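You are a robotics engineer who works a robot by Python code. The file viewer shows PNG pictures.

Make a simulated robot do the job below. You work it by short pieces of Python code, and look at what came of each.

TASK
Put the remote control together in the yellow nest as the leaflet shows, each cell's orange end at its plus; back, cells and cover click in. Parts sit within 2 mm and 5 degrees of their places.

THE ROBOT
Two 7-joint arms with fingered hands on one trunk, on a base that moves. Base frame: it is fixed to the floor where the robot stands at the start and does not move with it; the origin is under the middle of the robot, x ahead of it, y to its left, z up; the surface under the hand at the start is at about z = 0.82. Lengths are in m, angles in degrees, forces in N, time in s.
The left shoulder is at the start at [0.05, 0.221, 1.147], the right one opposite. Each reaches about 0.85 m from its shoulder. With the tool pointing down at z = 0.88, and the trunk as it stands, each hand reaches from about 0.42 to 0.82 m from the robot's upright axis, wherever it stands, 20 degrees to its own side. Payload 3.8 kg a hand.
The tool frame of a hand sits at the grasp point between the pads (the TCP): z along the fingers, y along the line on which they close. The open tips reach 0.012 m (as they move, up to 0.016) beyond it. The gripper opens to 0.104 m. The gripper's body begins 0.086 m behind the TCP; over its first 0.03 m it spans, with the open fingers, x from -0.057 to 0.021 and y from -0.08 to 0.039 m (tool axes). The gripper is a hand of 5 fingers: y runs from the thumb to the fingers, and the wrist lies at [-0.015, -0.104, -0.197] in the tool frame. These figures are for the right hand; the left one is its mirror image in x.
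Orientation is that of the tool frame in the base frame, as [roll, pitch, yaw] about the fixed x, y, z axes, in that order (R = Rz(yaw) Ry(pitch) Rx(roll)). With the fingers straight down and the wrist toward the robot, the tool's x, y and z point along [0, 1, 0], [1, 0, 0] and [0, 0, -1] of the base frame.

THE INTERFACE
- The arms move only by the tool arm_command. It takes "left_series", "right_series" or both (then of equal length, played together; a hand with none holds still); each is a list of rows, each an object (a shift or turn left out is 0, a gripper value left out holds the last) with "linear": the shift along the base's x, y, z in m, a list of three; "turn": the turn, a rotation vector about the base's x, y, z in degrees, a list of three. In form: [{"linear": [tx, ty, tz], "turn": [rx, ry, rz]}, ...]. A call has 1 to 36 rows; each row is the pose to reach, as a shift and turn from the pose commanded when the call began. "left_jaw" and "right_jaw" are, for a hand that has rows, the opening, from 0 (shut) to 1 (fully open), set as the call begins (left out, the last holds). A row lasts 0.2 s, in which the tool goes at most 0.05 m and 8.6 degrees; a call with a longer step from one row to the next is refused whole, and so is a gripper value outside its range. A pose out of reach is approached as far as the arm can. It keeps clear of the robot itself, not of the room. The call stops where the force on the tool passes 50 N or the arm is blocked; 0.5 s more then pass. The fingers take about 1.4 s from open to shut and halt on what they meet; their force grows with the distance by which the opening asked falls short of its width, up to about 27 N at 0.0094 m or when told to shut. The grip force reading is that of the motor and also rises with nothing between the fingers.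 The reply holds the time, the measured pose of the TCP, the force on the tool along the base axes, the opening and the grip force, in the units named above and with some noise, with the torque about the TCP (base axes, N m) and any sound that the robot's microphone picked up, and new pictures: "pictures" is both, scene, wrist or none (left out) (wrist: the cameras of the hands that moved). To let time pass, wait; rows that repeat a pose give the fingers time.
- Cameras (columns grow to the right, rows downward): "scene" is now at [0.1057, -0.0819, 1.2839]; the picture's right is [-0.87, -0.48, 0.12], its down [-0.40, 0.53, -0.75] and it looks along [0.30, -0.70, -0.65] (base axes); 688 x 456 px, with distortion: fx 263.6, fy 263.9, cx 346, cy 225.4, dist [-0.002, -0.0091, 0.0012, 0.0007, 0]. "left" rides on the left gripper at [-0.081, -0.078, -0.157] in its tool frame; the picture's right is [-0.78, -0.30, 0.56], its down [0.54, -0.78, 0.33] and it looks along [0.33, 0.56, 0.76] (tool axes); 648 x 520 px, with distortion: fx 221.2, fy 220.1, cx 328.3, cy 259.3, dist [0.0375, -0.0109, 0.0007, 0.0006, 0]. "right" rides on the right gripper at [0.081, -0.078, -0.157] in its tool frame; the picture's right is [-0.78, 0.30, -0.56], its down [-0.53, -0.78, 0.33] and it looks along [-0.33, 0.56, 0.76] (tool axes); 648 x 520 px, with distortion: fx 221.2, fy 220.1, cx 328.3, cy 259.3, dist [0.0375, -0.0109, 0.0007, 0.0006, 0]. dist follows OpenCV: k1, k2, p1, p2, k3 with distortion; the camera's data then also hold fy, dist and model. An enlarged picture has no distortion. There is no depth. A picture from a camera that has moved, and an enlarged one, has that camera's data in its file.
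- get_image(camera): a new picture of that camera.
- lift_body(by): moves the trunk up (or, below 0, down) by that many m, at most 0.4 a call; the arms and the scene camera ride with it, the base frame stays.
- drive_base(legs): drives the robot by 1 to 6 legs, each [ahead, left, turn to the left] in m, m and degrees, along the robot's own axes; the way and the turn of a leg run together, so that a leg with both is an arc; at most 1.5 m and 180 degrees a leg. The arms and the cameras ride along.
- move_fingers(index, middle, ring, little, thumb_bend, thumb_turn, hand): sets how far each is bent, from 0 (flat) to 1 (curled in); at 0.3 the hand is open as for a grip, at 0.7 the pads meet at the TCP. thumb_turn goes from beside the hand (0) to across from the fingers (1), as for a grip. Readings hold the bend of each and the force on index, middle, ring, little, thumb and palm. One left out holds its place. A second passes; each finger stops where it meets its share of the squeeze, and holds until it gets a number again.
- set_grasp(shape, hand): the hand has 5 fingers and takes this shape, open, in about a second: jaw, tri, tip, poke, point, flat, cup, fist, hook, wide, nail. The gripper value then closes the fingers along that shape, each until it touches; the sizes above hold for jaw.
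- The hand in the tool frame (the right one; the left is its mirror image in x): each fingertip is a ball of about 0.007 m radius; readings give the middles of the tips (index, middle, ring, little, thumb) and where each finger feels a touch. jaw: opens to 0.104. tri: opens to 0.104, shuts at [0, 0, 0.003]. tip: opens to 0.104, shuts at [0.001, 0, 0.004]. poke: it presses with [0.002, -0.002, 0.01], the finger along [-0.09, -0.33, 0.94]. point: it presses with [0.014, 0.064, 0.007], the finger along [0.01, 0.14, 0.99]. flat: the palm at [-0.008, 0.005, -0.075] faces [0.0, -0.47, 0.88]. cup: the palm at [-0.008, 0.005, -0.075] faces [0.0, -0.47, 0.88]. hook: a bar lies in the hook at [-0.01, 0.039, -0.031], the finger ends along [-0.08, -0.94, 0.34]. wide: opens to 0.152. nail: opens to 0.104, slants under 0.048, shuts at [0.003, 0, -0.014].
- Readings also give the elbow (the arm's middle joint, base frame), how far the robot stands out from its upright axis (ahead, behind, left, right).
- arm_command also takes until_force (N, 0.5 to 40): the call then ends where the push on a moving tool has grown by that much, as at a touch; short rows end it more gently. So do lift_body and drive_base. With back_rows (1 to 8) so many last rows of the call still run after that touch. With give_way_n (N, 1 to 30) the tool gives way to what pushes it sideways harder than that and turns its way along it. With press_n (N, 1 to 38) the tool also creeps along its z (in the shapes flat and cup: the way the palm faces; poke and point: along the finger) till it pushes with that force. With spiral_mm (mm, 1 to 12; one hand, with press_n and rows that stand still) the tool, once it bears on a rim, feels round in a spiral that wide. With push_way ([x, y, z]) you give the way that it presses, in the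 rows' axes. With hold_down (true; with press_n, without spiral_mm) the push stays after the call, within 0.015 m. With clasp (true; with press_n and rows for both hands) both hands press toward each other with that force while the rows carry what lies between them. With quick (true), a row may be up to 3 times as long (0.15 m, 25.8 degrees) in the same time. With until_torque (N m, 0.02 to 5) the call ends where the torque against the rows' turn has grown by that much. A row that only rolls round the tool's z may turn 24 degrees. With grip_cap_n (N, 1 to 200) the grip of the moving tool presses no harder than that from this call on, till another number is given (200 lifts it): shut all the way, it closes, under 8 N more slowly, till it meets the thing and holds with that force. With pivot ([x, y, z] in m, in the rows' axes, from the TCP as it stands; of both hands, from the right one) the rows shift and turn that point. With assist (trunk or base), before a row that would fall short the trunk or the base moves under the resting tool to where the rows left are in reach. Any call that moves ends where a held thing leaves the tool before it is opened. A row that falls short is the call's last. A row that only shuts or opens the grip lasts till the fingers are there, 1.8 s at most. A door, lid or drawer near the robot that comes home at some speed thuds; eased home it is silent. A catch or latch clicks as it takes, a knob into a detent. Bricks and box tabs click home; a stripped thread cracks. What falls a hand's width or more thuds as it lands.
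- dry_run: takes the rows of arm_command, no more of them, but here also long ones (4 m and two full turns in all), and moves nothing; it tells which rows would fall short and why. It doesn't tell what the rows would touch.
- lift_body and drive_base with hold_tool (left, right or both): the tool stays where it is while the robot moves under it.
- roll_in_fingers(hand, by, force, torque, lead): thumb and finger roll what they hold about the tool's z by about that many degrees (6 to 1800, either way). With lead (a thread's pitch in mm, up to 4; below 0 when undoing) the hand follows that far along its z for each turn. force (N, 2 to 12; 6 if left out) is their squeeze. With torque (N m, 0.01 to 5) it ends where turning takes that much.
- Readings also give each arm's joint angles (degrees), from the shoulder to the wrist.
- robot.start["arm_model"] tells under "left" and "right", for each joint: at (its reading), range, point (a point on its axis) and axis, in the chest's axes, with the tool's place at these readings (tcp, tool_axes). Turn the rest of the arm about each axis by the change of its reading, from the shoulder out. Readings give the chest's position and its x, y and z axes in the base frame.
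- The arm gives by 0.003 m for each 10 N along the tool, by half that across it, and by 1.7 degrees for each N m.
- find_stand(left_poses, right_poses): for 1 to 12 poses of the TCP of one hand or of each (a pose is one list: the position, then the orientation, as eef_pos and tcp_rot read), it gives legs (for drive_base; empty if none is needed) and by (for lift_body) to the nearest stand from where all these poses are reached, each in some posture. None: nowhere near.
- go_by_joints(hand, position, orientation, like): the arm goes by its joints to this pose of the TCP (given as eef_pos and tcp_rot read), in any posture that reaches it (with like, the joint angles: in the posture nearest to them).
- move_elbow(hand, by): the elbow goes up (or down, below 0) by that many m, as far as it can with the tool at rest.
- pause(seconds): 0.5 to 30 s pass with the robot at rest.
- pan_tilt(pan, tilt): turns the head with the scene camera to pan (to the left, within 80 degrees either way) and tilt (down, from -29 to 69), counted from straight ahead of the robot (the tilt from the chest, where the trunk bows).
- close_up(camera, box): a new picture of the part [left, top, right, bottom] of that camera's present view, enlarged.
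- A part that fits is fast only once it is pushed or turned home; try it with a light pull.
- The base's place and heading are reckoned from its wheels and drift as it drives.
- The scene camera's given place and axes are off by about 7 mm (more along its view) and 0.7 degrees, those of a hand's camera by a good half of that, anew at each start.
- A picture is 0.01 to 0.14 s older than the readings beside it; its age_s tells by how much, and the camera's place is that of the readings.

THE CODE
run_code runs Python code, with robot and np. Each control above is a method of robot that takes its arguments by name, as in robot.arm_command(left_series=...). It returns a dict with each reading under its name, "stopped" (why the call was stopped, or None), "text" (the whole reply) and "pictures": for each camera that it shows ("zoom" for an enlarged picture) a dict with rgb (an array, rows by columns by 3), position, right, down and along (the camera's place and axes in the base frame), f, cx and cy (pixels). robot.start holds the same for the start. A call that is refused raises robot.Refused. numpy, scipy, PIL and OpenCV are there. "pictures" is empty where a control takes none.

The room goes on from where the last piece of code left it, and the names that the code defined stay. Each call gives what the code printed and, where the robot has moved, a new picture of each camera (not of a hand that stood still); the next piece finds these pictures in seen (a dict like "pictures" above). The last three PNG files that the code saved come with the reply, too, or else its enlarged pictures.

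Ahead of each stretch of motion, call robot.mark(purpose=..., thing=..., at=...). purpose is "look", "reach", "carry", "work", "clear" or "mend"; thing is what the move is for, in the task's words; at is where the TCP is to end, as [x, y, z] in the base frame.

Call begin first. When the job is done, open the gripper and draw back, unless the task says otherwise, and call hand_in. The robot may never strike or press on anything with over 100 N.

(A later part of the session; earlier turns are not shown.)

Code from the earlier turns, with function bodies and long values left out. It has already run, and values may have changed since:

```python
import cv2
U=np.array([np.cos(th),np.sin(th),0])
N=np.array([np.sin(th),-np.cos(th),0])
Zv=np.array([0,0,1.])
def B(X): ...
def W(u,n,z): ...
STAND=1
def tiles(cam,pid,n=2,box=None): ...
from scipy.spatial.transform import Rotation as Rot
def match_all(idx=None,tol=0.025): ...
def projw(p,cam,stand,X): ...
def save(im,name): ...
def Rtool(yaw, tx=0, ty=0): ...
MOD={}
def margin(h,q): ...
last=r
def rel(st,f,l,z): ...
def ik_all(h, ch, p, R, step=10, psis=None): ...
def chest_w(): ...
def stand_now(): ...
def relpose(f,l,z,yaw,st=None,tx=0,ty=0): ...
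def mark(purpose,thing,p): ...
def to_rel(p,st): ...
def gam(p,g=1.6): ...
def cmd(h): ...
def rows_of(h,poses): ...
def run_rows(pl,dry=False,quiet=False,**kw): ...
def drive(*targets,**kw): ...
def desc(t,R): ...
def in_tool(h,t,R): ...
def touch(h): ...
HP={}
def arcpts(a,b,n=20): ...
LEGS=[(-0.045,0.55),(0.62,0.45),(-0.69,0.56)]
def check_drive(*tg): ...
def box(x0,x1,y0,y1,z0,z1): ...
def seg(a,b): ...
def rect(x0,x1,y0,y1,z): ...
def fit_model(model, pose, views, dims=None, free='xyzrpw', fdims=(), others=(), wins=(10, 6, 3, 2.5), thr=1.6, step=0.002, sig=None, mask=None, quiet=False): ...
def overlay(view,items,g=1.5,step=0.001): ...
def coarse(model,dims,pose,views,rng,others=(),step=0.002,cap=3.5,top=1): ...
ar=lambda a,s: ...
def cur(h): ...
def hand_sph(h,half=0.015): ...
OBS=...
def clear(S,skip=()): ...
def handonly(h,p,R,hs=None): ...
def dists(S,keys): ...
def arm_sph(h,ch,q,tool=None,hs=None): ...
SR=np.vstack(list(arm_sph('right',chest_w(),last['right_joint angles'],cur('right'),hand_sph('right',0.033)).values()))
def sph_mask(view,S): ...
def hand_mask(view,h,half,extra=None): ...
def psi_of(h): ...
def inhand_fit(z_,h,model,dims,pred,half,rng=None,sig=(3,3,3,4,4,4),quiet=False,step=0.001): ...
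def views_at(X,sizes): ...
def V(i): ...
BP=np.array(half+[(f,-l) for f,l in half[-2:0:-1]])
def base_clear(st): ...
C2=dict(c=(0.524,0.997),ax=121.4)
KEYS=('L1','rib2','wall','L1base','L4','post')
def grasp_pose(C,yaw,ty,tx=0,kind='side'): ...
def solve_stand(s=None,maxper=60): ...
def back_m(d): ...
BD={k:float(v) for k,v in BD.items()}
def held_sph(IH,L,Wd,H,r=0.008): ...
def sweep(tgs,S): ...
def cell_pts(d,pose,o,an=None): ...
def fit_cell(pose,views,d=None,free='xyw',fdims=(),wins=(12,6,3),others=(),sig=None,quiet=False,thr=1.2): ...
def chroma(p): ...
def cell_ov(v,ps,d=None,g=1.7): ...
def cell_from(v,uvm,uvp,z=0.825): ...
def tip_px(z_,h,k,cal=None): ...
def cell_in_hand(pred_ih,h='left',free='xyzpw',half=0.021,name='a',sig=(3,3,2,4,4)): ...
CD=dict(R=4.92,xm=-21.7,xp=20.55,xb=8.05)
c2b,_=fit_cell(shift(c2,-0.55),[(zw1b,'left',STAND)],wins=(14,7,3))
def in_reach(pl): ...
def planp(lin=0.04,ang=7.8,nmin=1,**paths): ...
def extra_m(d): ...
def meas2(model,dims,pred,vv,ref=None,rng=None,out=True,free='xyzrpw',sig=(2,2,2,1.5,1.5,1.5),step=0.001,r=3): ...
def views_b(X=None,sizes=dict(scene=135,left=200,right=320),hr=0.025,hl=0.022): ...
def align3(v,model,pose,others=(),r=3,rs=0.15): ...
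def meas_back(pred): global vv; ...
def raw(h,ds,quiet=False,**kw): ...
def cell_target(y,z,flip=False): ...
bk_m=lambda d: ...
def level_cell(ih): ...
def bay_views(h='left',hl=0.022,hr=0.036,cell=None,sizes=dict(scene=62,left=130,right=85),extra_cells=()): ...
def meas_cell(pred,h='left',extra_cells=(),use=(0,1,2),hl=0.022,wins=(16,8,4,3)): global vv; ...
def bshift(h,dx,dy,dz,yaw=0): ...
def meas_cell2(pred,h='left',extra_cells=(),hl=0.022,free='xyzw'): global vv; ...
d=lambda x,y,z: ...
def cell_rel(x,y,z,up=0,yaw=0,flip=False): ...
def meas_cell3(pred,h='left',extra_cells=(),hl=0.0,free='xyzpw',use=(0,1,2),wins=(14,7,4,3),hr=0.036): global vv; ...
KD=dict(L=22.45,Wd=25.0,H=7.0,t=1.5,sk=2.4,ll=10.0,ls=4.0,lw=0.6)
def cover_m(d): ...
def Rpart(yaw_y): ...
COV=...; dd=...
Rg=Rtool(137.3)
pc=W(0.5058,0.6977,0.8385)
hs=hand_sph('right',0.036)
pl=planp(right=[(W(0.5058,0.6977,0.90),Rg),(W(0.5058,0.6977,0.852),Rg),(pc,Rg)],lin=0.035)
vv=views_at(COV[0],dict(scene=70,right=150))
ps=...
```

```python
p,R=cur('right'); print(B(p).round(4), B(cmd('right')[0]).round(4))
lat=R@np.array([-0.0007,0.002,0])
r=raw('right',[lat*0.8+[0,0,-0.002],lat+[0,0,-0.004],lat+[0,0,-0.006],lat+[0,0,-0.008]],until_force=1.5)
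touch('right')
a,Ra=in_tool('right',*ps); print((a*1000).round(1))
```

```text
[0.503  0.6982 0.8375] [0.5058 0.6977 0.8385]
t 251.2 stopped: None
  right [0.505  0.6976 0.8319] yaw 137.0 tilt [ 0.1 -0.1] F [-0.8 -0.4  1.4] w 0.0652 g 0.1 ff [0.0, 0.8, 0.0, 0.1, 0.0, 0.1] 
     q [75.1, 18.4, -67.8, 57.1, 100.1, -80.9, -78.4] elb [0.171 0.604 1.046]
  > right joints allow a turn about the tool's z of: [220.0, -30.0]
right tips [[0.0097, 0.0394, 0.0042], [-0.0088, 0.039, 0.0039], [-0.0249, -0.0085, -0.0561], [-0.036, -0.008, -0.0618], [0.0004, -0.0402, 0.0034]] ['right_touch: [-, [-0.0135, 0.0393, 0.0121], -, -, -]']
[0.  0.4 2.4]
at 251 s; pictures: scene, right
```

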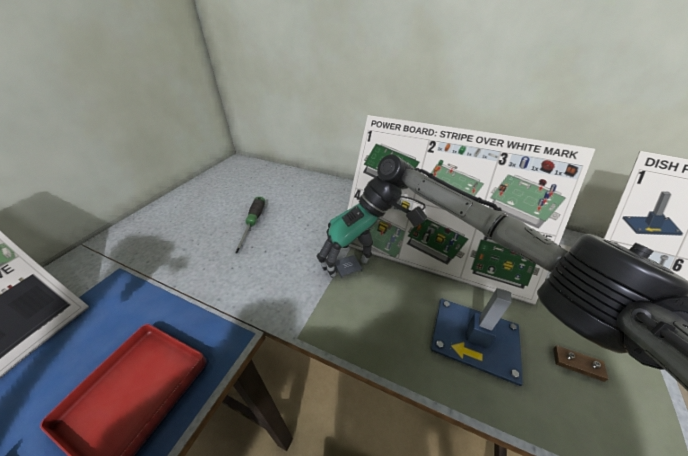

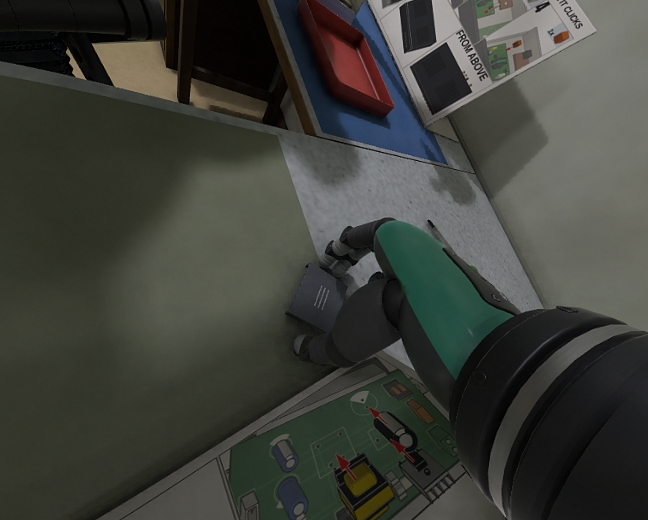

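```python
r=raw('right',[[0,0,0.0]],right_jaw=0.0,grip_cap_n=12)
touch('right')
HP['right']=robot.get_image(camera='right')['pictures']['right']
vv=views_at(COV[0],dict(scene=70,right=150))
for v in vv: save(gam(v[0],1.6),v[1])
```

```text
t 252.5 stopped: None
  right [0.5052 0.6976 0.8317] yaw 137.0 tilt [ 0.1 -0.1] F [0.3 0.5 0.8] w 0.0454 g 11.9 ff [3.4, 3.7, 0.0, 0.1, 6.8, 0.0] 
     q [75.1, 18.4, -67.8, 57.1, 100.0, -80.8, -78.4] elb [0.171 0.604 1.046]
  > right joints allow a turn about the tool's z of: [220.0, -30.0]
right tips [[0.0096, 0.0284, 0.0039], [-0.0085, 0.029, 0.0038], [-0.0251, -0.0074, -0.0571], [-0.0362, -0.0083, -0.0629], [-0.0001, -0.0318, 0.0021]] ['right_touch: [[0.0088, 0.0244, 0.0044], [-0.009, 0.0238, 0.0053], -, -, [-0.0004, -0.0264, 0.0033]]']
at 253 s; pictures: scene, right, scene.png, right.png
```

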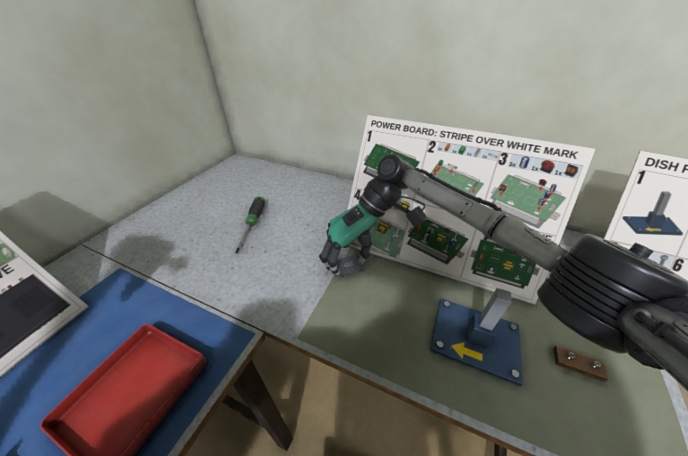

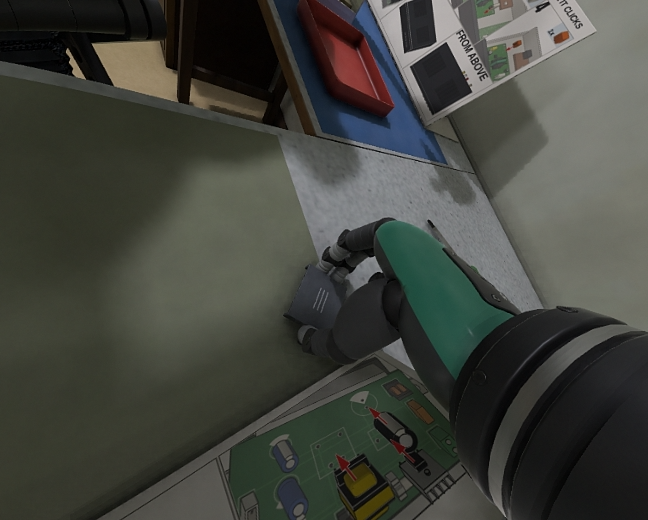

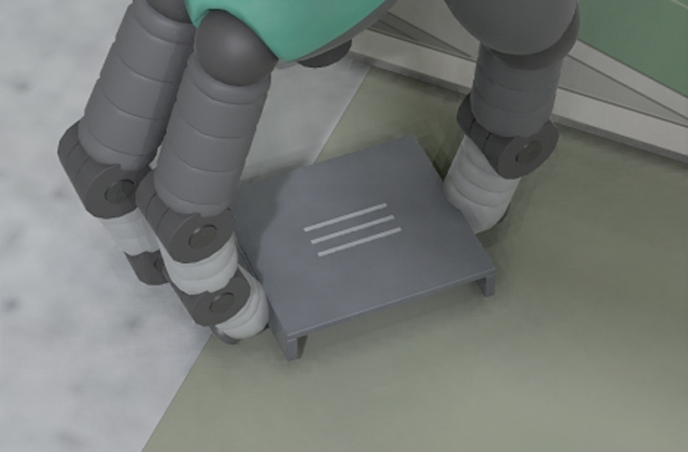

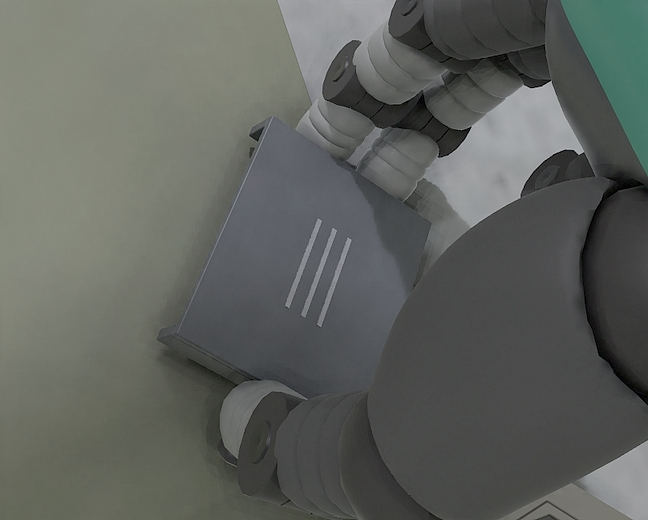

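```python
st0=stand_now(); stB=(0.25,0.305,-27)
for tg in ([stB],[(0.265,0.21,0),stB],[(0.26,0.22,-10),stB]):
    print(tg); check_drive(*tg)
pR=relpose(0.47,-0.02,1.01,0); pL=relpose(0.29,0.47,1.02,-15)
print(B(pR[0]),B(pL[0]), np.round(to_rel(cur('left')[0],st0),3))
print(C2, c2b)
print(BP, LEGS)
```

```text
[(0.25, 0.305, -27)]
(0.25, 0.305, -27) clear 0.015
[(0.265, 0.21, 0), (0.25, 0.305, -27)]
(0.265, 0.21, 0) clear 0.049
(0.25, 0.305, -27) clear 0.029
[(0.26, 0.22, -10), (0.25, 0.305, -27)]
(0.26, 0.22, -10) clear 0.044
(0.25, 0.305, -27) clear 0.036
[0.474  0.6171 1.01  ] [0.8273 0.2327 1.02  ] [0.333 0.422 1.02 ]
{'c': (0.524, 0.997), 'ax': 121.4} (array([ 0.8542, -0.7381,  0.825 ]), array([[ 0.6044, -0.7967,  0.    ],
       [ 0.7967,  0.6044,  0.    ],
       [ 0.    ,  0.    ,  1.    ]]))
[[ 0.24   0.   ]
 [ 0.24   0.195]
 [ 0.18   0.3  ]
 [ 0.06   0.335]
 [-0.05   0.325]
 [-0.17   0.275]
 [-0.31   0.18 ]
 [-0.38   0.09 ]
 [-0.38   0.   ]
 [-0.38  -0.09 ]
 [-0.31  -0.18 ]
 [-0.17  -0.275]
 [-0.05  -0.325]
 [ 0.06  -0.335]
 [ 0.18  -0.3  ]
 [ 0.24  -0.195]] [(-0.045, 0.55), (0.62, 0.45), (-0.69, 0.56)]
at 253 s; pictures: none, as the robot has not moved
```

```python
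print('stB',base_clear(stB),'now',base_clear(st0))
def route_clear(*tg):
    a=stand_now(); m=9
    for b in tg: m=min(m,min(base_clear(s) for s in arcpts(a,b))); a=b
    return m
res=[]
for u in (0.24,0.26,0.28):
    for n in (0.16,0.18,0.20,0.22):
        for y in (0,-8,-15,-22):
            res.append((round(route_clear((u,n,y),stB),3),u,n,y))
print(sorted(res,reverse=True)[:14])
SL=np.vstack(list(arm_sph('left',chest_w(),last['left_joint angles'],cur('left'),hand_sph('left',0.01)).values()))
chn=chest_w()
o=[(a,q) for a,q in ik_all('right',chn,*pR) if q[5]<0]; print([(a,margin('right',q).min().round()) for a,q in o])
qR=[q for a,q in o if a==50][0]
SR=np.vstack(list(arm_sph('right',chn,qR,pR,hand_sph('right',0.025)).values()))
for tg in ([(0.26,0.20,-12),stB],):
    print(sweep(tg,SL),sweep(tg,SR))
```

```text
stB 0.03719576089207628 now 0.11067143913992364
[(0.037, 0.28, 0.2, -22), (0.037, 0.28, 0.18, -22), (0.037, 0.28, 0.16, -15), (0.037, 0.28, 0.16, -22), (0.037, 0.26, 0.22, -15), (0.037, 0.26, 0.22, -22), (0.037, 0.26, 0.2, -15), (0.037, 0.26, 0.2, -22), (0.037, 0.26, 0.18, -8), (0.037, 0.26, 0.18, -15), (0.037, 0.26, 0.18, -22), (0.037, 0.26, 0.16, -8), (0.037, 0.26, 0.16, -15), (0.037, 0.26, 0.16, -22)]
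[(60, np.float64(5.0)), (70, np.float64(10.0)), (80, np.float64(17.0)), (90, np.float64(24.0)), (100, np.float64(26.0)), (110, np.float64(26.0)), (120, np.float64(26.0)), (130, np.float64(24.0)), (140, np.float64(17.0)), (150, np.float64(11.0)), (160, np.float64(5.0)), (170, np.float64(1.0))]
Traceback (most recent call last):
  File "code205", line 15, in <module>
    qR=[q for a,q in o if a==50][0]
       ~~~~~~~~~~~~~~~~~~~~~~~~~^^^
IndexError: list index out of range
at 253 s; pictures: none, as the robot has not moved
```

```python
for f,l,z,y in ((0.47,-0.02,1.01,0),(0.50,-0.06,1.0,30),(0.50,-0.06,1.0,50),(0.52,-0.08,1.0,40),(0.52,-0.05,1.0,60),(0.52,-0.10,1.0,20),(0.50,-0.12,1.0,10)):
    pR=relpose(f,l,z,y)
    o=[(a,q) for a,q in ik_all('right',chn,*pR) if q[5]<0]
    qs=dict(o); 
    s=''
    if 70 in qs:
        SR=np.vstack(list(arm_sph('right',chn,qs[70],pR,hand_sph('right',0.025)).values())); s=(qs[70].round(),sweep([(0.26,0.20,-15),stB],SR))
    print((f,l,z,y),[(a,int(margin('right',q).min())) for a,q in o][::2],s)
print(sweep([(0.26,0.20,-15),stB],SL))
print(MOD['right']['rng'])
```

```text
(0.47, -0.02, 1.01, 0) [(60, 4), (80, 16), (100, 25), (120, 25), (140, 16), (160, 5)] (array([  83.,   29.,  -65.,  118.,   48., -105.,   73.]), ((50, 'post'), (124, 'L2')))
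(0.5, -0.06, 1.0, 30) [(0, 0), (20, 5), (40, 15), (60, 27), (80, 28), (100, 2), (110, 11), (120, 6), (130, 1), (140, 2)] (array([ 79.,  43., -60., 116.,  62., -81.,  36.]), ((41, 'post'), (93, 'horn')))
(0.5, -0.06, 1.0, 50) [(10, 2), (30, 13), (50, 26), (70, 33), (90, 33), (100, 33), (110, 30), (120, 18), (130, 8)] (array([ 79.,  45., -60., 111.,  76., -74.,  11.]), ((43, 'post'), (84, 'horn')))
(0.52, -0.08, 1.0, 40) [(0, 1), (20, 8), (40, 19), (60, 32), (80, 34), (100, 3), (110, 13), (120, 8), (130, 2)] (array([ 79.,  45., -59., 110.,  71., -75.,  19.]), ((52, 'post'), (69, 'horn')))
(0.52, -0.05, 1.0, 60) [(0, 0), (20, 9), (40, 21), (60, 35), (80, 42), (100, 0), (110, 8), (120, 4), (130, 10)] (array([ 82.,  41., -62., 102.,  83., -72.,  -4.]), ((55, 'post'), (81, 'horn')))
(0.52, -0.1, 1.0, 20) [(-10, 1), (10, 2), (30, 9), (50, 19), (70, 29), (90, 29), (100, 29), (110, 29), (120, 17), (130, 7)] (array([ 78.,  46., -59., 115.,  59., -83.,  41.]), ((49, 'post'), (65, 'horn')))
(0.5, -0.12, 1.0, 10) [(20, 0), (40, 8), (60, 19), (80, 23), (100, 5), (110, 17), (120, 12), (130, 5)] (array([ 76.,  49., -57., 121.,  55., -89.,  51.]), ((42, 'post'), (58, 'horn')))
((17, 'rib2'), (17, 'rib2'))
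[[ -66.  170.]
 [ -23.  147.]
 [-147.  147.]
 [   2.  144.]
 [-164.  164.]
 [-115.  115.]
 [-172.  172.]]
at 253 s; pictures: none, as the robot has not moved
```

```python
print(psi_of('left'))
for f,l,z,y in ((0.333,0.422,1.02,-19.6),(0.29,0.47,1.02,-15),(0.30,0.45,1.03,-17),(0.30,0.46,1.04,-15),(0.31,0.46,1.05,-15)):
    pL=relpose(f,l,z,y)
    qs=dict((a,q) for a,q in ik_all('left',chn,*pL) if q[5]<0)
    for a in (40,50):
      if a in qs:
        SLn=np.vstack(list(arm_sph('left',chn,qs[a],pL,hand_sph('left',0.01)).values()))
        P=np.array([W(*rel(stB,*to_rel(s[:3],st0))) for s in SLn]); Sb=np.c_[P,SLn[:,3]]
        print((f,l,z,y),a,qs[a].round(),'now',round(1000*clear(SLn,skip=('table',))[0]),sweep([(0.26,0.20,-15),stB],SLn),'L1',round(1000*dists(Sb,['L1']).min()))
```

```text
(np.float64(49.39703414036555), np.float64(0.31957951305542653))
(0.333, 0.422, 1.02, -19.6) 40 [  -9.   49.   58.  130.   82. -103.  -10.] now 67 ((18, 'rib2'), (18, 'rib2')) L1 38
(0.333, 0.422, 1.02, -19.6) 50 [-22.  53.  65. 130.  88. -94. -10.] now 67 ((18, 'rib2'), (18, 'rib2')) L1 38
(0.29, 0.47, 1.02, -15) 40 [ -19.   45.   73.  127.   86. -103.  -16.] now 46 ((51, 'L4'), (54, 'L1')) L1 54
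(0.29, 0.47, 1.02, -15) 50 [-32.  48.  79. 127.  91. -95. -16.] now 46 ((51, 'L4'), (54, 'L1')) L1 54
(0.3, 0.45, 1.03, -17) 40 [ -17.   48.   70.  129.   87. -104.  -13.] now 63 ((46, 'rib2'), (46, 'rib2')) L1 58
(0.3, 0.45, 1.03, -17) 50 [-30.  50.  77. 129.  92. -96. -13.] now 63 ((46, 'rib2'), (46, 'rib2')) L1 58
(0.3, 0.46, 1.04, -15) 40 [ -17.   49.   71.  127.   87. -104.  -12.] now 60 ((52, 'rib2'), (52, 'rib2')) L1 60
(0.3, 0.46, 1.04, -15) 50 [-31.  52.  79. 127.  92. -96. -11.] now 60 ((52, 'rib2'), (52, 'rib2')) L1 60
(0.31, 0.46, 1.05, -15) 40 [ -14.   52.   70.  126.   87. -105.  -10.] now 61 ((49, 'rib2'), (49, 'rib2')) L1 57
(0.31, 0.46, 1.05, -15) 50 [-29.  55.  78. 126.  92. -96. -10.] now 61 ((49, 'rib2'), (49, 'rib2')) L1 57
at 253 s; pictures: none, as the robot has not moved
```

```python
p0,R0=cur('right'); pR=relpose(0.52,-0.08,1.0,40); pL=relpose(0.30,0.46,1.04,-15)
mark('carry','battery cover',pR[0])
r=raw('right',[[0,0,0.003],[0,0,0.008],[0,0,0.016],[0,0,0.028]])
touch('right')
HP['right']=robot.get_image(camera='right')['pictures']['right']
HP['left']=robot.get_image(camera='left')['pictures']['left']
vv=views_at(cur('right')[0]-[0,0,0.006],dict(scene=60,right=150,left=60))
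for v in vv: save(gam(v[0],1.8),v[1])
```

```text
t 253.8 stopped: None
  right [0.5049 0.697  0.8615] yaw 137.4 tilt [ 0.2 -0.2] F [0.6 0.4 0.1] w 0.0437 g 12.4 ff [6.0, 5.7, 0.0, 0.0, 11.7, 0.0] 
     q [77.0, 19.0, -66.6, 59.2, 100.4, -83.3, -76.3] elb [0.166 0.607 1.056]
  > right joints allow a turn about the tool's z of: [230.0, -30.0]
right tips [[0.0083, 0.0298, 0.0042], [-0.0094, 0.028, 0.0043], [-0.0256, -0.0062, -0.0649], [-0.0372, -0.0059, -0.0703], [-0.0005, -0.0309, 0.0029]] ['right_touch: [[0.0086, 0.0234, 0.0037], [-0.0089, 0.024, 0.0035], -, -, [0.0002, -0.0257, 0.0035]]']
at 254 s; pictures: scene, right, scene.png, right.png, left.png
```

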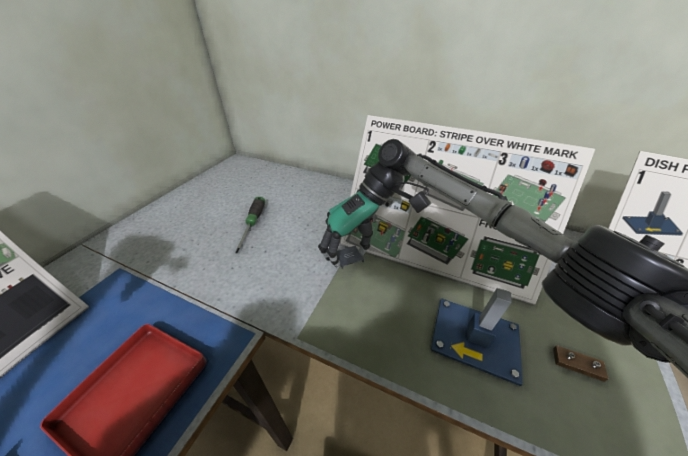

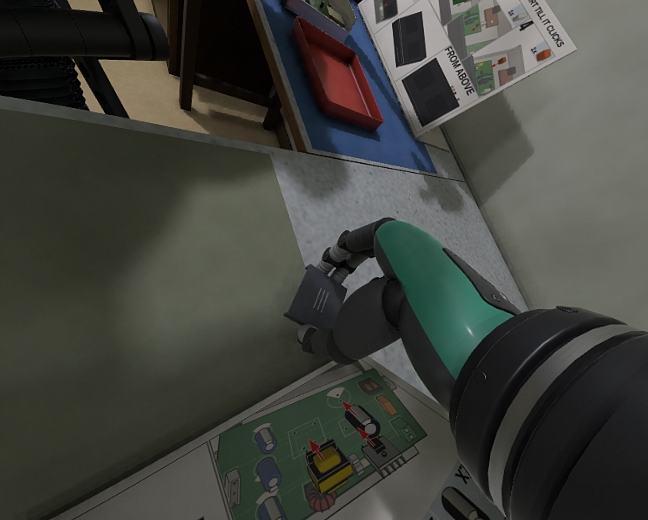

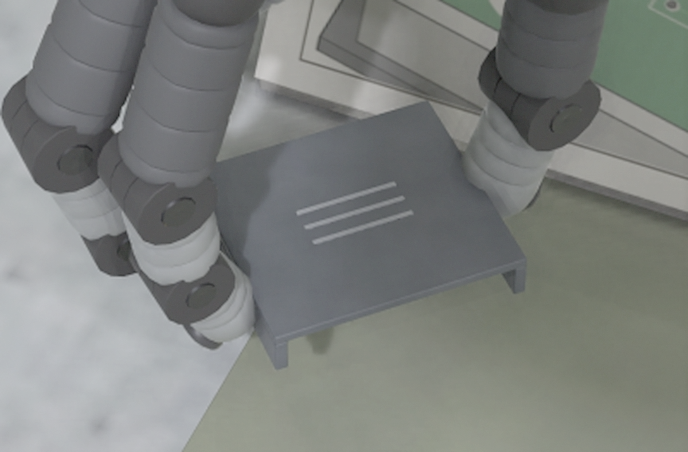

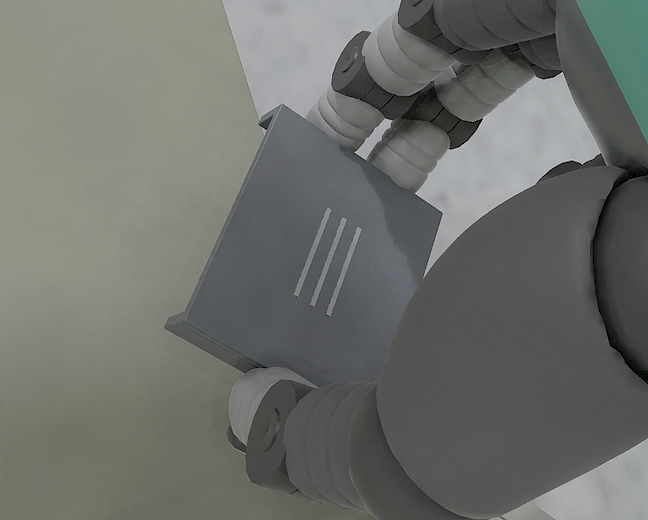

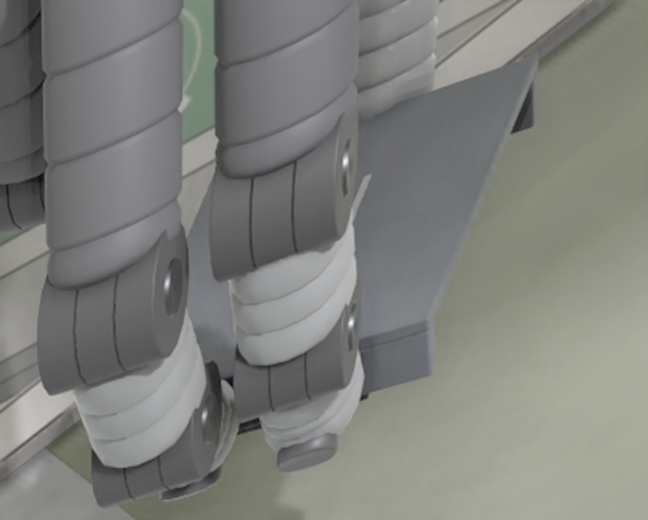

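```python
pred=(np.array([0,-0.001,0.0022]),np.diag([-1.,1,-1]))
IHK,ps,v=inhand_fit(vv[1][0],'right',cover_m,KD,pred,0.025)
print(Rot.from_matrix(pred[1].T@IHK[1]).as_rotvec(degrees=True).round(1))
save(overlay(v,[(cover_m(KD),ps)],g=1.8),'a')
p0,R0=cur('right')
pl=planp(right=[(p0+[0,0,0.06]-0.01*N,Rtool(125)),(W(0.475,0.68,0.985),Rtool(95)),pR],left=[pL],lin=0.03,ang=7.0)
hs=hand_sph('right',0.025)
print(len(pl['right']),in_reach(pl),[ (round(1000*clear(handonly('right',p,R,hs),skip=('table',))[0])) for p,R in pl['right']])
```

```text
fit [503.2 697.5 859.9] yaw 46.42 pitch(x end up) -1.1 roll(y side up) -0.9 {} n 256 inl 0.96 med 0.16
in hand [ 0.6 -1.3  1.9] vs pred [-0.63 -0.27  0.3  -0.68  1.28 -0.98]
[-0.7  1.3 -1. ]
12 True [46, 67, 83, 96, 103, 104, 103, 102, 97, 93, 91, 90]
at 254 s; pictures: scene, a.png
```

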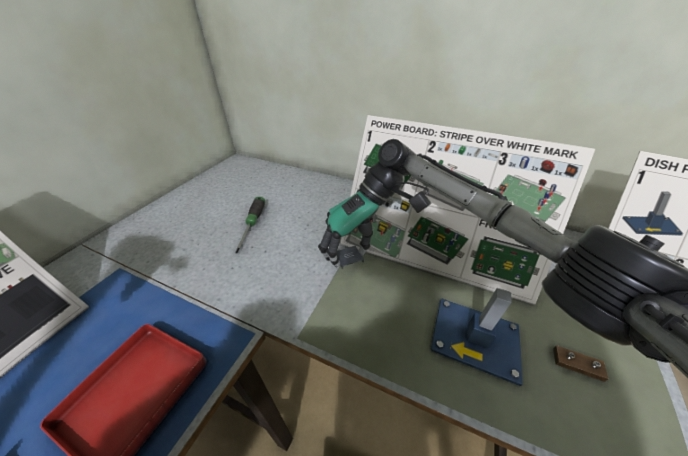

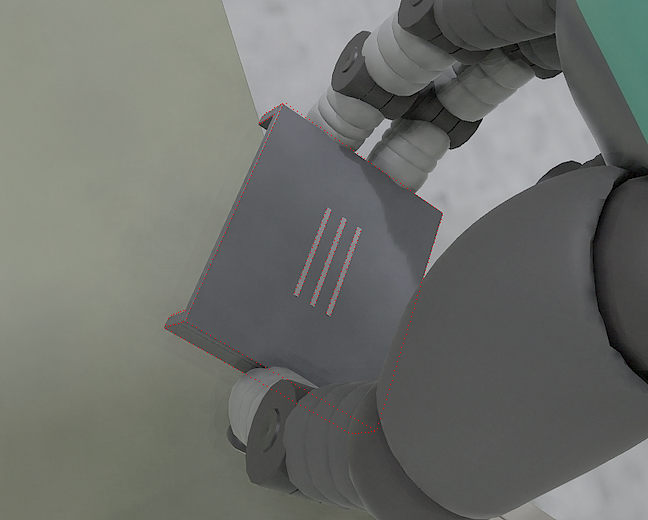

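```python
r=run_rows(pl)
touch('right')
tg=[(0.26,0.20,-15),stB]
check_drive(*tg)
for h in ('left','right'):
    S=np.vstack(list(arm_sph(h,chest_w(),last[h+'_joint angles'],cur(h),hand_sph(h,0.025 if h=='right' else 0.01)).values()))
    print(h,sweep(tg,S), np.round(to_rel(cur(h)[0],stand_now()),3),psi_of(h))
print(chest_w()[0][2])
```

```text
t 257.4 stopped: None
  right [0.4454 0.6892 0.9969] yaw 67.3 tilt [-0.3 -0.2] F [ 0.7 -0.4  0.9] w 0.0434 g 12.6 ff [5.9, 5.9, 0.0, 0.0, 11.8, 0.1] 
     q [85.7, 47.7, -67.7, 109.8, 73.6, -69.9, 20.4] elb [0.028 0.616 1.113]
  left [0.8222 0.2473 1.0392] yaw 12.0 tilt [-0.1 -0.2] F [-1.1  0.2  0.2] w 0.0105 g 0.0 ff [0.1, 0.0, 0.0, 0.0, 0.0, 0.0] 
     q [-20.5, 50.2, 73.2, 127.2, 88.5, -102.0, -11.5] elb [ 0.684 -0.036  0.994]
  > left joints allow a turn about the tool's z of: [80.0, -90.0]
  > right joints allow a turn about the tool's z of: [180.0, -170.0]
right tips [[0.0075, 0.0284, 0.0041], [-0.0094, 0.028, 0.0043], [-0.0253, -0.0056, -0.0652], [-0.0372, -0.0059, -0.0703], [-0.0005, -0.0309, 0.0029]] ['right_touch: [[0.0073, 0.0241, 0.004], [-0.0087, 0.024, 0.0037], -, -, [0.0001, -0.0262, 0.0023]]']
(0.26, 0.2, -15) clear 0.053
(0.25, 0.305, -27) clear 0.037
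left ((51, 'rib2'), (51, 'rib2')) [0.301 0.459 1.039] (np.float64(42.78343015997135), np.float64(0.3301772835290716))
right ((49, 'post'), (67, 'horn')) [ 0.521 -0.078  0.997] (np.float64(76.08166326292942), np.float64(0.4060599852915389))
1.1519000000000001
at 257 s; pictures: scene, right, left
```

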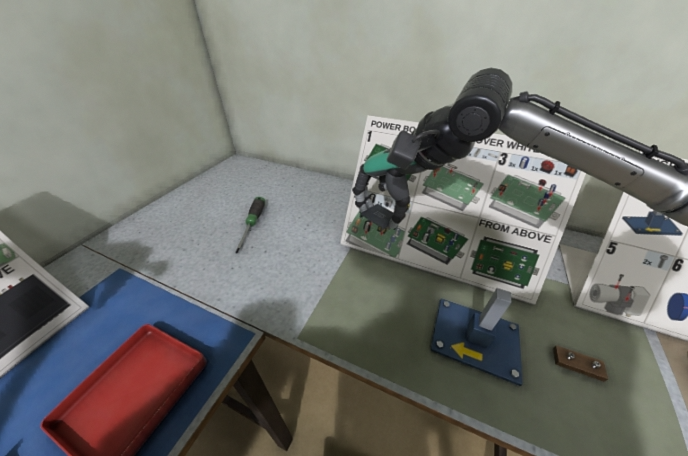

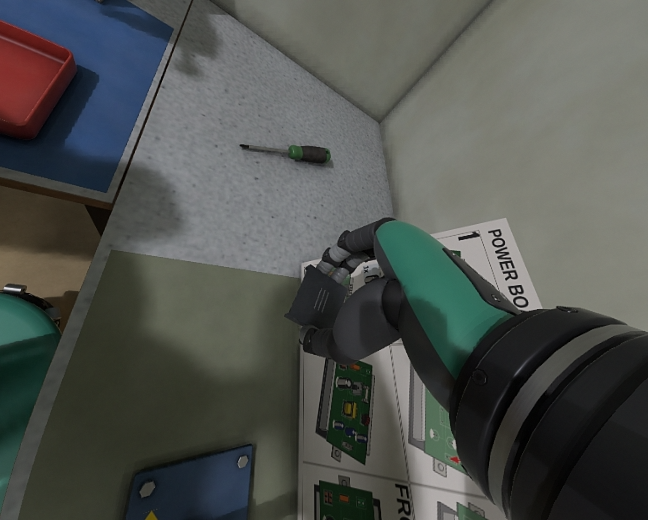

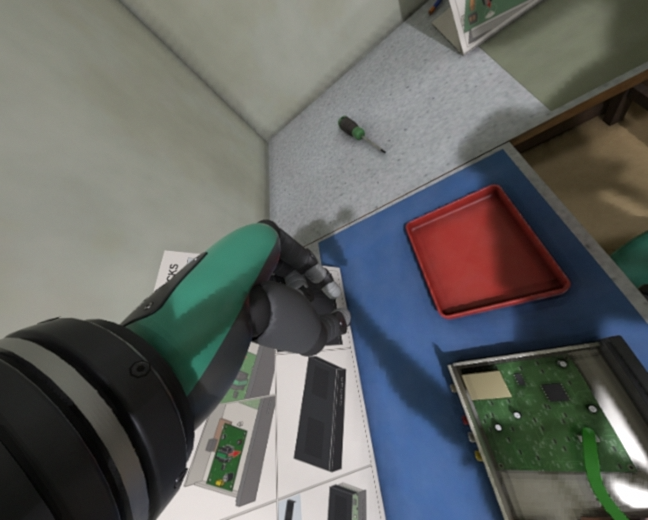

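```python
mark('reach','second cell',W(0.528,0.997,0.833))
r=drive(*tg)
for c in ('right','left'): HP[c]=robot.get_image(camera=c)['pictures'][c]
for c in ('scene','right','left'): tiles(c,'c2_11')
match_all(tol=0.04); solve_stand()
print([ (h,B(cur(h)[0]).round(4)) for h in ('left','right')])
```

```text
t 261.2 stopped: None
  left [0.5248 0.7817 1.0397] yaw -42.0 tilt [ 0.  -0.2] F [-0.6  0.2 -0.5] w 0.0105 g 0.0 ff [0.0, 0.1, 0.0, 0.0, 0.1, 0.0] 
     q [-20.5, 50.3, 73.2, 127.3, 88.3, -102.0, -11.0] elb [0.674 0.495 0.997]
  right [-0.0547  0.7299  0.9961] yaw 12.9 tilt [-0.   0.1] F [ 0.6  0.6 -0.8] w 0.0434 g 11.7 ff [5.9, 5.6, 0.0, 0.0, 11.4, 0.1] 
     q [85.6, 47.7, -67.6, 109.8, 73.8, -70.0, 20.4] elb [-0.24   0.347  1.111]
stand [  0.255   0.303 -27.051] out [0.581, 0.35, 0.542, 0.493]
n 9092 shift [-2.4 -0.4] deg 0.15 med mm 0.78 stand [  0.2526   0.303  -26.9018]
[('left', array([0.5236, 0.7805, 1.0397])), ('right', array([-0.056 ,  0.7302,  0.9961]))]
at 261 s; pictures: scene, right, left, 1027_zoom.png, 1028_zoom.png, 1029_zoom.png
```

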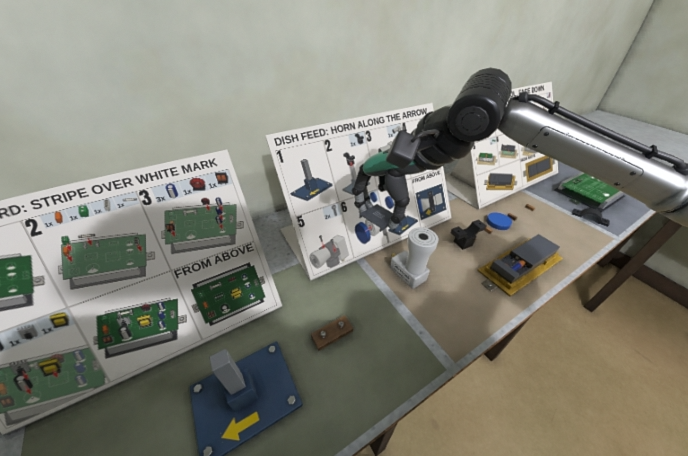

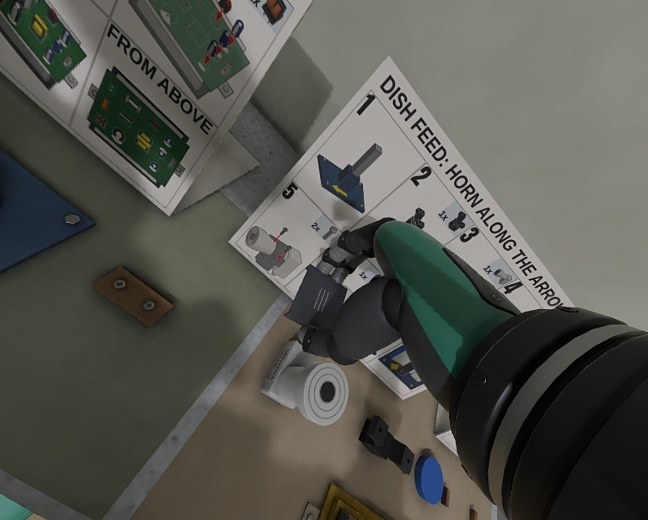

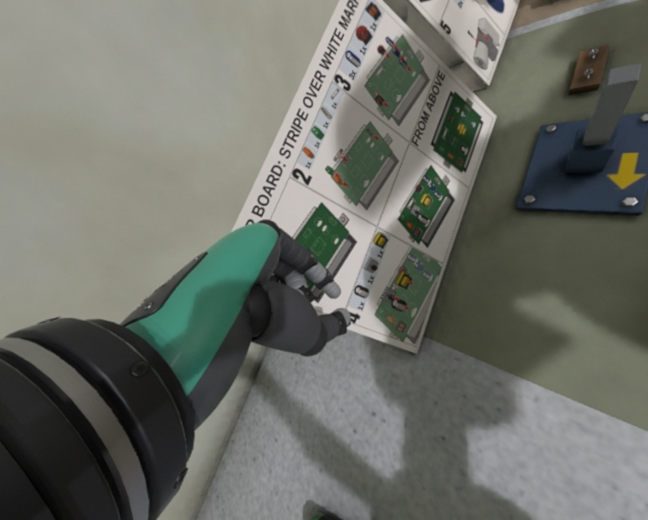

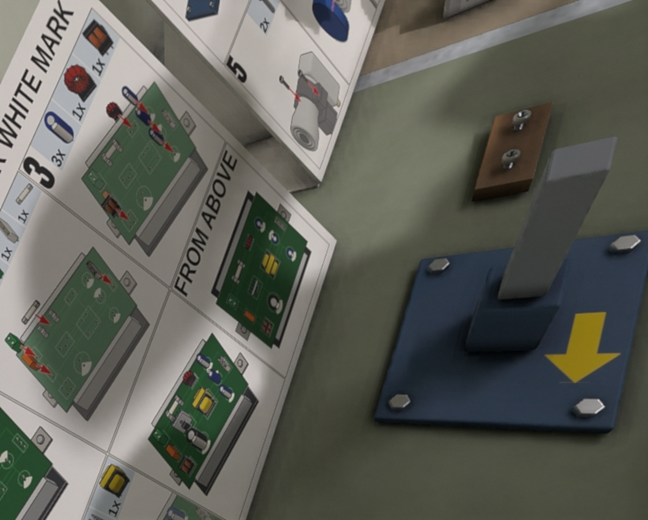

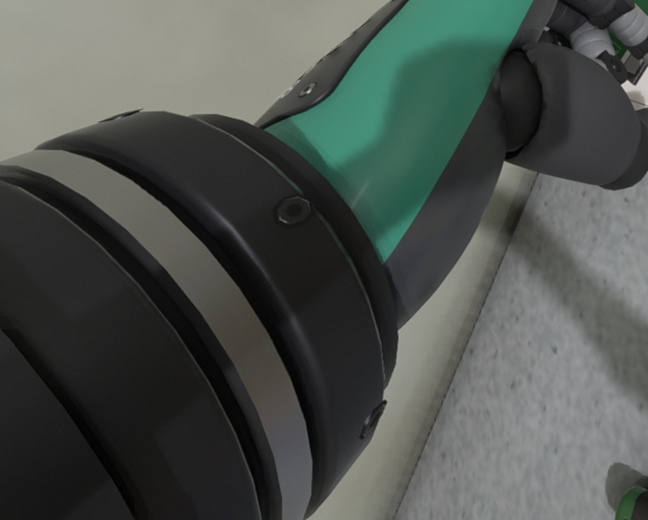

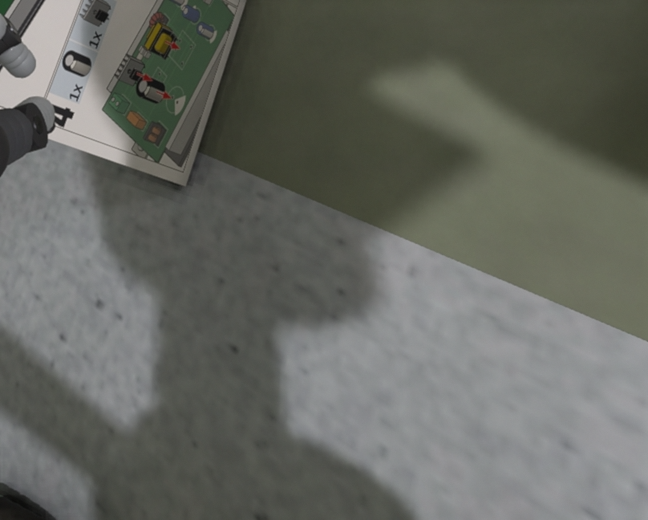

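```python
print(B(c2b[0]),desc(*c2b),CD)
chn=chest_w()
hsL=hand_sph('left',0.029)
def ev(p,R,hs=hsL,psis=(40,60,80,100),ch=None,h='left'):
    ch=ch or chest_w(); out=[]
    for psi,q in ik_all(h,ch,p,R,psis=psis):
        if q[5]<0:
            A_=arm_sph(h,ch,q,(p,R),hs); out.append((psi,int(margin(h,q).min()),int(q[3]),*[int(round(1000*dists(A_[k],KEYS).min())) for k in ('hand','wrist','fore')]))
    return out
C2=dict(c=(0.528,0.997),ax=121.5)
G=grasp_pose(C2,-61,-7,-1,'end'); print(B(G[0]))
print(ev(*G))
for k in KEYS: print(k,round(1000*dists(handonly('left',*G,hsL),[k]).min(),1))
for wp in ((0.60,0.785,1.02,-42),(0.665,0.815,0.99,-44),(0.67,0.88,0.93,-55),(0.64,0.95,0.875,-66),(0.59,0.985,0.85,-68),(0.55,0.995,0.846,-68)):
    P=(W(*wp[:3]),Rtool(wp[3],-1,-7 if wp[1]>0.9 else -3)); print(wp,ev(*P))
```

```text
[0.5277 0.9979 0.825 ] [527.7 997.9 825. ] yaw 121.51 pitch(x end up) 0.0 roll(y side up) 0.0 {'R': 4.92, 'xm': -21.7, 'xp': 20.55, 'xb': 8.05}
[0.5283 0.9974 0.8325]
[(40, 27, 51, 6, 67, 51), (60, 36, 51, 6, 68, 63), (80, 44, 51, 6, 67, 69), (100, 30, 51, 6, 65, 69)]
L1 9.0
rib2 71.5
wall 5.7
L1base 21.6
L4 540.8
post 383.4
(0.6, 0.785, 1.02, -42) [(40, 10, 114, 50, 240, 196), (40, 10, 114, 50, 240, 196), (60, 16, 114, 50, 240, 183), (60, 16, 114, 50, 240, 183), (80, 14, 114, 50, 239, 202), (100, 10, 114, 50, 238, 244)]
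(0.665, 0.815, 0.99, -44) [(40, 11, 98, 74, 241, 192), (40, 11, 98, 74, 240, 192), (60, 20, 98, 74, 240, 178), (60, 19, 98, 74, 240, 178), (80, 20, 98, 74, 240, 190), (100, 18, 98, 74, 239, 224)]
(0.67, 0.88, 0.93, -55) [(40, 13, 77, 80, 194, 212), (60, 18, 77, 80, 194, 217), (60, 25, 77, 80, 194, 217), (80, 35, 77, 80, 194, 219), (80, 7, 77, 80, 194, 219), (100, 30, 77, 80, 194, 225)]
(0.64, 0.95, 0.875, -66) [(40, 15, 44, 53, 101, 143), (60, 22, 44, 53, 101, 150), (80, 29, 44, 53, 100, 150), (100, 28, 44, 53, 99, 150)]
(0.59, 0.985, 0.85, -68) [(40, 20, 36, 18, 62, 91), (60, 25, 36, 18, 62, 102), (80, 31, 36, 18, 61, 109), (100, 27, 36, 18, 60, 110)]
(0.55, 0.995, 0.846, -68) [(40, 22, 42, 8, 54, 63), (60, 29, 42, 8, 54, 74), (80, 35, 42, 8, 53, 81), (100, 28, 42, 8, 52, 82)]
at 261 s; pictures: none, as the robot has not moved
```

```python
wps=[(W(0.60,0.785,1.02),Rtool(-43)),(W(0.655,0.83,0.975),Rtool(-50,-0.5,-2)),(W(0.635,0.92,0.895),Rtool(-61,-1,-5)),(W(0.595,0.965,0.865),Rtool(-66,-1,-7))]
pl=planp(left=wps,lin=0.035)
print(len(pl['left']),in_reach(pl))
for p,R in pl['left']:
    S=handonly('left',p,R,hsL); print(B(p).round(3),[round(1000*dists(S,[k]).min()) for k in ('L1','wall','table')],ev(p,R,psis=(40,60))[:2])
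r=robot.dry_run(left_series=rows_of('left',pl['left'])); print(r['text'][:600])
```

```text
12 True
[0.541 0.782 1.035] [56, 231, 205] [(40, 8, 125, 52, 224, 220), (40, 10, 125, 52, 224, 220)]
[0.569 0.784 1.027] [50, 229, 198] [(40, 10, 120, 50, 230, 208), (40, 10, 120, 50, 230, 208)]
[0.598 0.791 1.016] [43, 221, 186] [(40, 11, 115, 43, 232, 200), (40, 11, 115, 43, 232, 200)]
[0.622 0.804 1.001] [43, 207, 171] [(40, 10, 108, 43, 224, 199), (40, 11, 108, 43, 224, 199)]
[0.641 0.822 0.983] [46, 188, 153] [(40, 8, 100, 46, 214, 202), (40, 11, 100, 46, 214, 203)]
[0.648 0.844 0.963] [48, 165, 133] [(40, 4, 92, 48, 200, 213), (40, 12, 92, 48, 200, 213)]
[0.646 0.868 0.942] [52, 140, 112] [(40, 13, 85, 52, 180, 200), (60, 21, 85, 52, 180, 208)]
[0.641 0.892 0.92 ] [59, 114, 90] [(40, 14, 77, 59, 162, 181), (60, 11, 77, 59, 162, 187)]
[0.632 0.916 0.9  ] [68, 89, 69] [(40, 15, 69, 68, 148, 161), (60, 26, 69, 68, 148, 168)]
[0.617 0.939 0.882] [82, 65, 52] [(40, 16, 60, 57, 124, 139), (60, 26, 60, 57, 124, 148)]
[0.603 0.956 0.871] [83, 47, 41] [(40, 17, 54, 45, 101, 120), (60, 26, 54, 45, 101, 131)]
[0.595 0.965 0.865] [75, 38, 35] [(40, 18, 50, 38, 88, 109), (60, 26, 50, 38, 88, 121)]
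every row is in reach
left fingertips at the last pose, as now bent (base frame): [[0.917, -0.658, 0.861], [0.94, -0.655, 0.911], [0.955, -0.665, 0.918], [0.965, -0.673, 0.922], [0.935, -0.64, 0.862]]
at 261 s; pictures: scene
```

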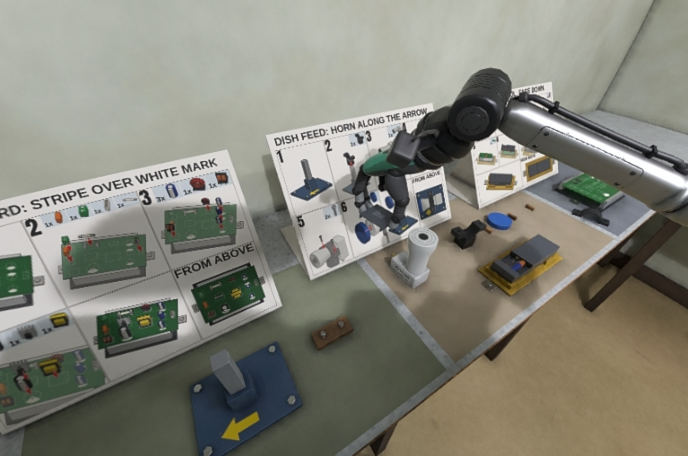

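```python
r=run_rows(pl,left_jaw=0.56)
HP['left']=robot.get_image(camera='left')['pictures']['left']
touch('left')
vL=views_at(c2b[0],dict(left=110))[0]
save(gam(vL[0],1.6),'a')
```

```text
t 263.9 stopped: None
  left [0.5939 0.9627 0.8642] yaw -66.2 tilt [-1.  -7.2] F [-0.1 -0.3 -1. ] w 0.0599 g 0.0 ff [0.1, 0.1, 0.0, 0.0, 0.0, 0.0] 
     q [31.0, 69.5, -5.5, 50.2, 102.1, -87.0, -72.2] elb [0.639 0.634 1.062]
  > left joints allow a turn about the tool's z of: [20.0, -190.0]
left tips [[-0.0004, 0.0356, 0.0038], [0.0079, -0.0037, -0.047], [0.0252, -0.0073, -0.0568], [0.0363, -0.0076, -0.0617], [0.0002, -0.0377, 0.0027]] []
at 264 s; pictures: scene, left, a.png
```

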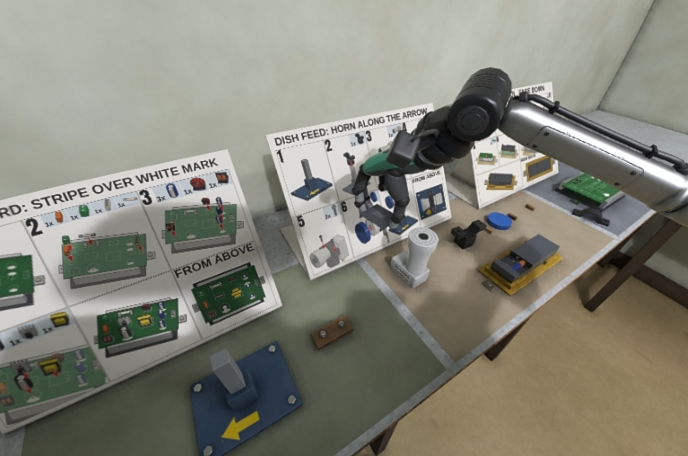

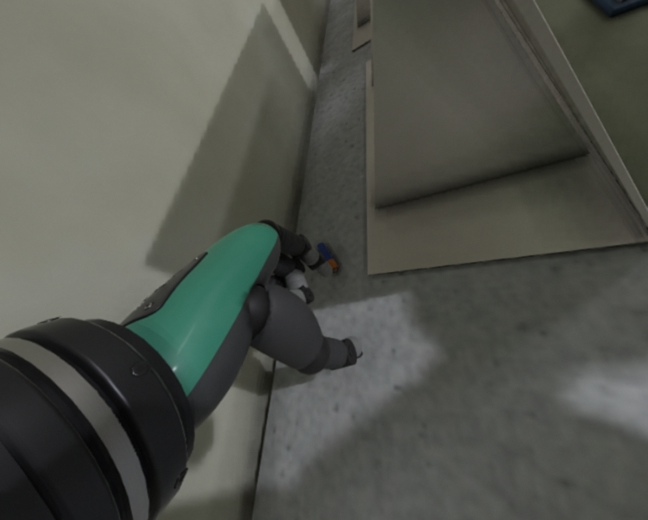

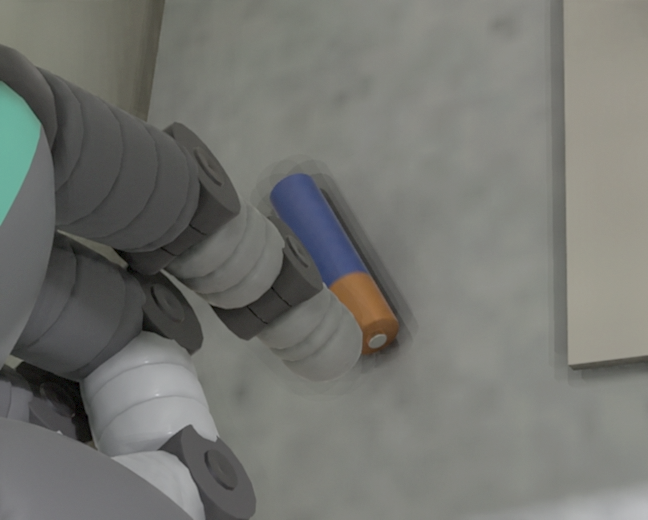

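```python
hand_mask(vL,'left',0.029)
ft=np.array(last['left_fingertips'])[[0,4]]; p_,R_=cur('left'); vL[0]['_mask']=sph_mask(vL,np.c_[ft@R_.T+p_,[0.0088,0.0092]])
c2c,_=fit_cell(c2b,[vL],wins=(20,12,6,3)); save(cell_ov(vL,c2c),'a')
P=HP['left']; im=cv2.resize(gam(P,1.7),None,fx=2,fy=2,interpolation=cv2.INTER_CUBIC)
def drawline(im,P,cam,a,b,col,k=2,n=60):
    X=np.array([W(*(np.array(a)+(np.array(b)-np.array(a))*t)) for t in np.linspace(0,1,n)])
    for q in projw(P,cam,STAND,X):
        if np.isfinite(q).all() and abs(q).max()<5000: cv2.circle(im,(int(round(k*q[0]+(k-1)/2)),int(round(k*q[1]+(k-1)/2))),1,col,-1)
c,Rm,hw=OBS['L1']
for s in (1,-1): drawline(im,P,'left',c+Rm.T@(hw*[1,-1,s]),c+Rm.T@(hw*[1,0.3,s]),(255,0,0))
c,Rm,hw=OBS['L1base']; drawline(im,P,'left',c+hw*[1,-1,1],c+hw*[1,1,1],(0,255,0)); drawline(im,P,'left',c+hw*[-1,1,1],c+hw*[1,1,1],(0,255,0))
drawline(im,P,'left',(0.2,1.054,0.8197),(0.8,1.054,0.8197),(0,255,255))
save(im,'b')
```

```text
cell [528.3 996.2 825. ] yaw 121.58 pitch(x end up) 0.0 roll(y side up) 0.0 {} n 74 inl 0.86 med 0.30
at 264 s; pictures: a.png, b.png
```

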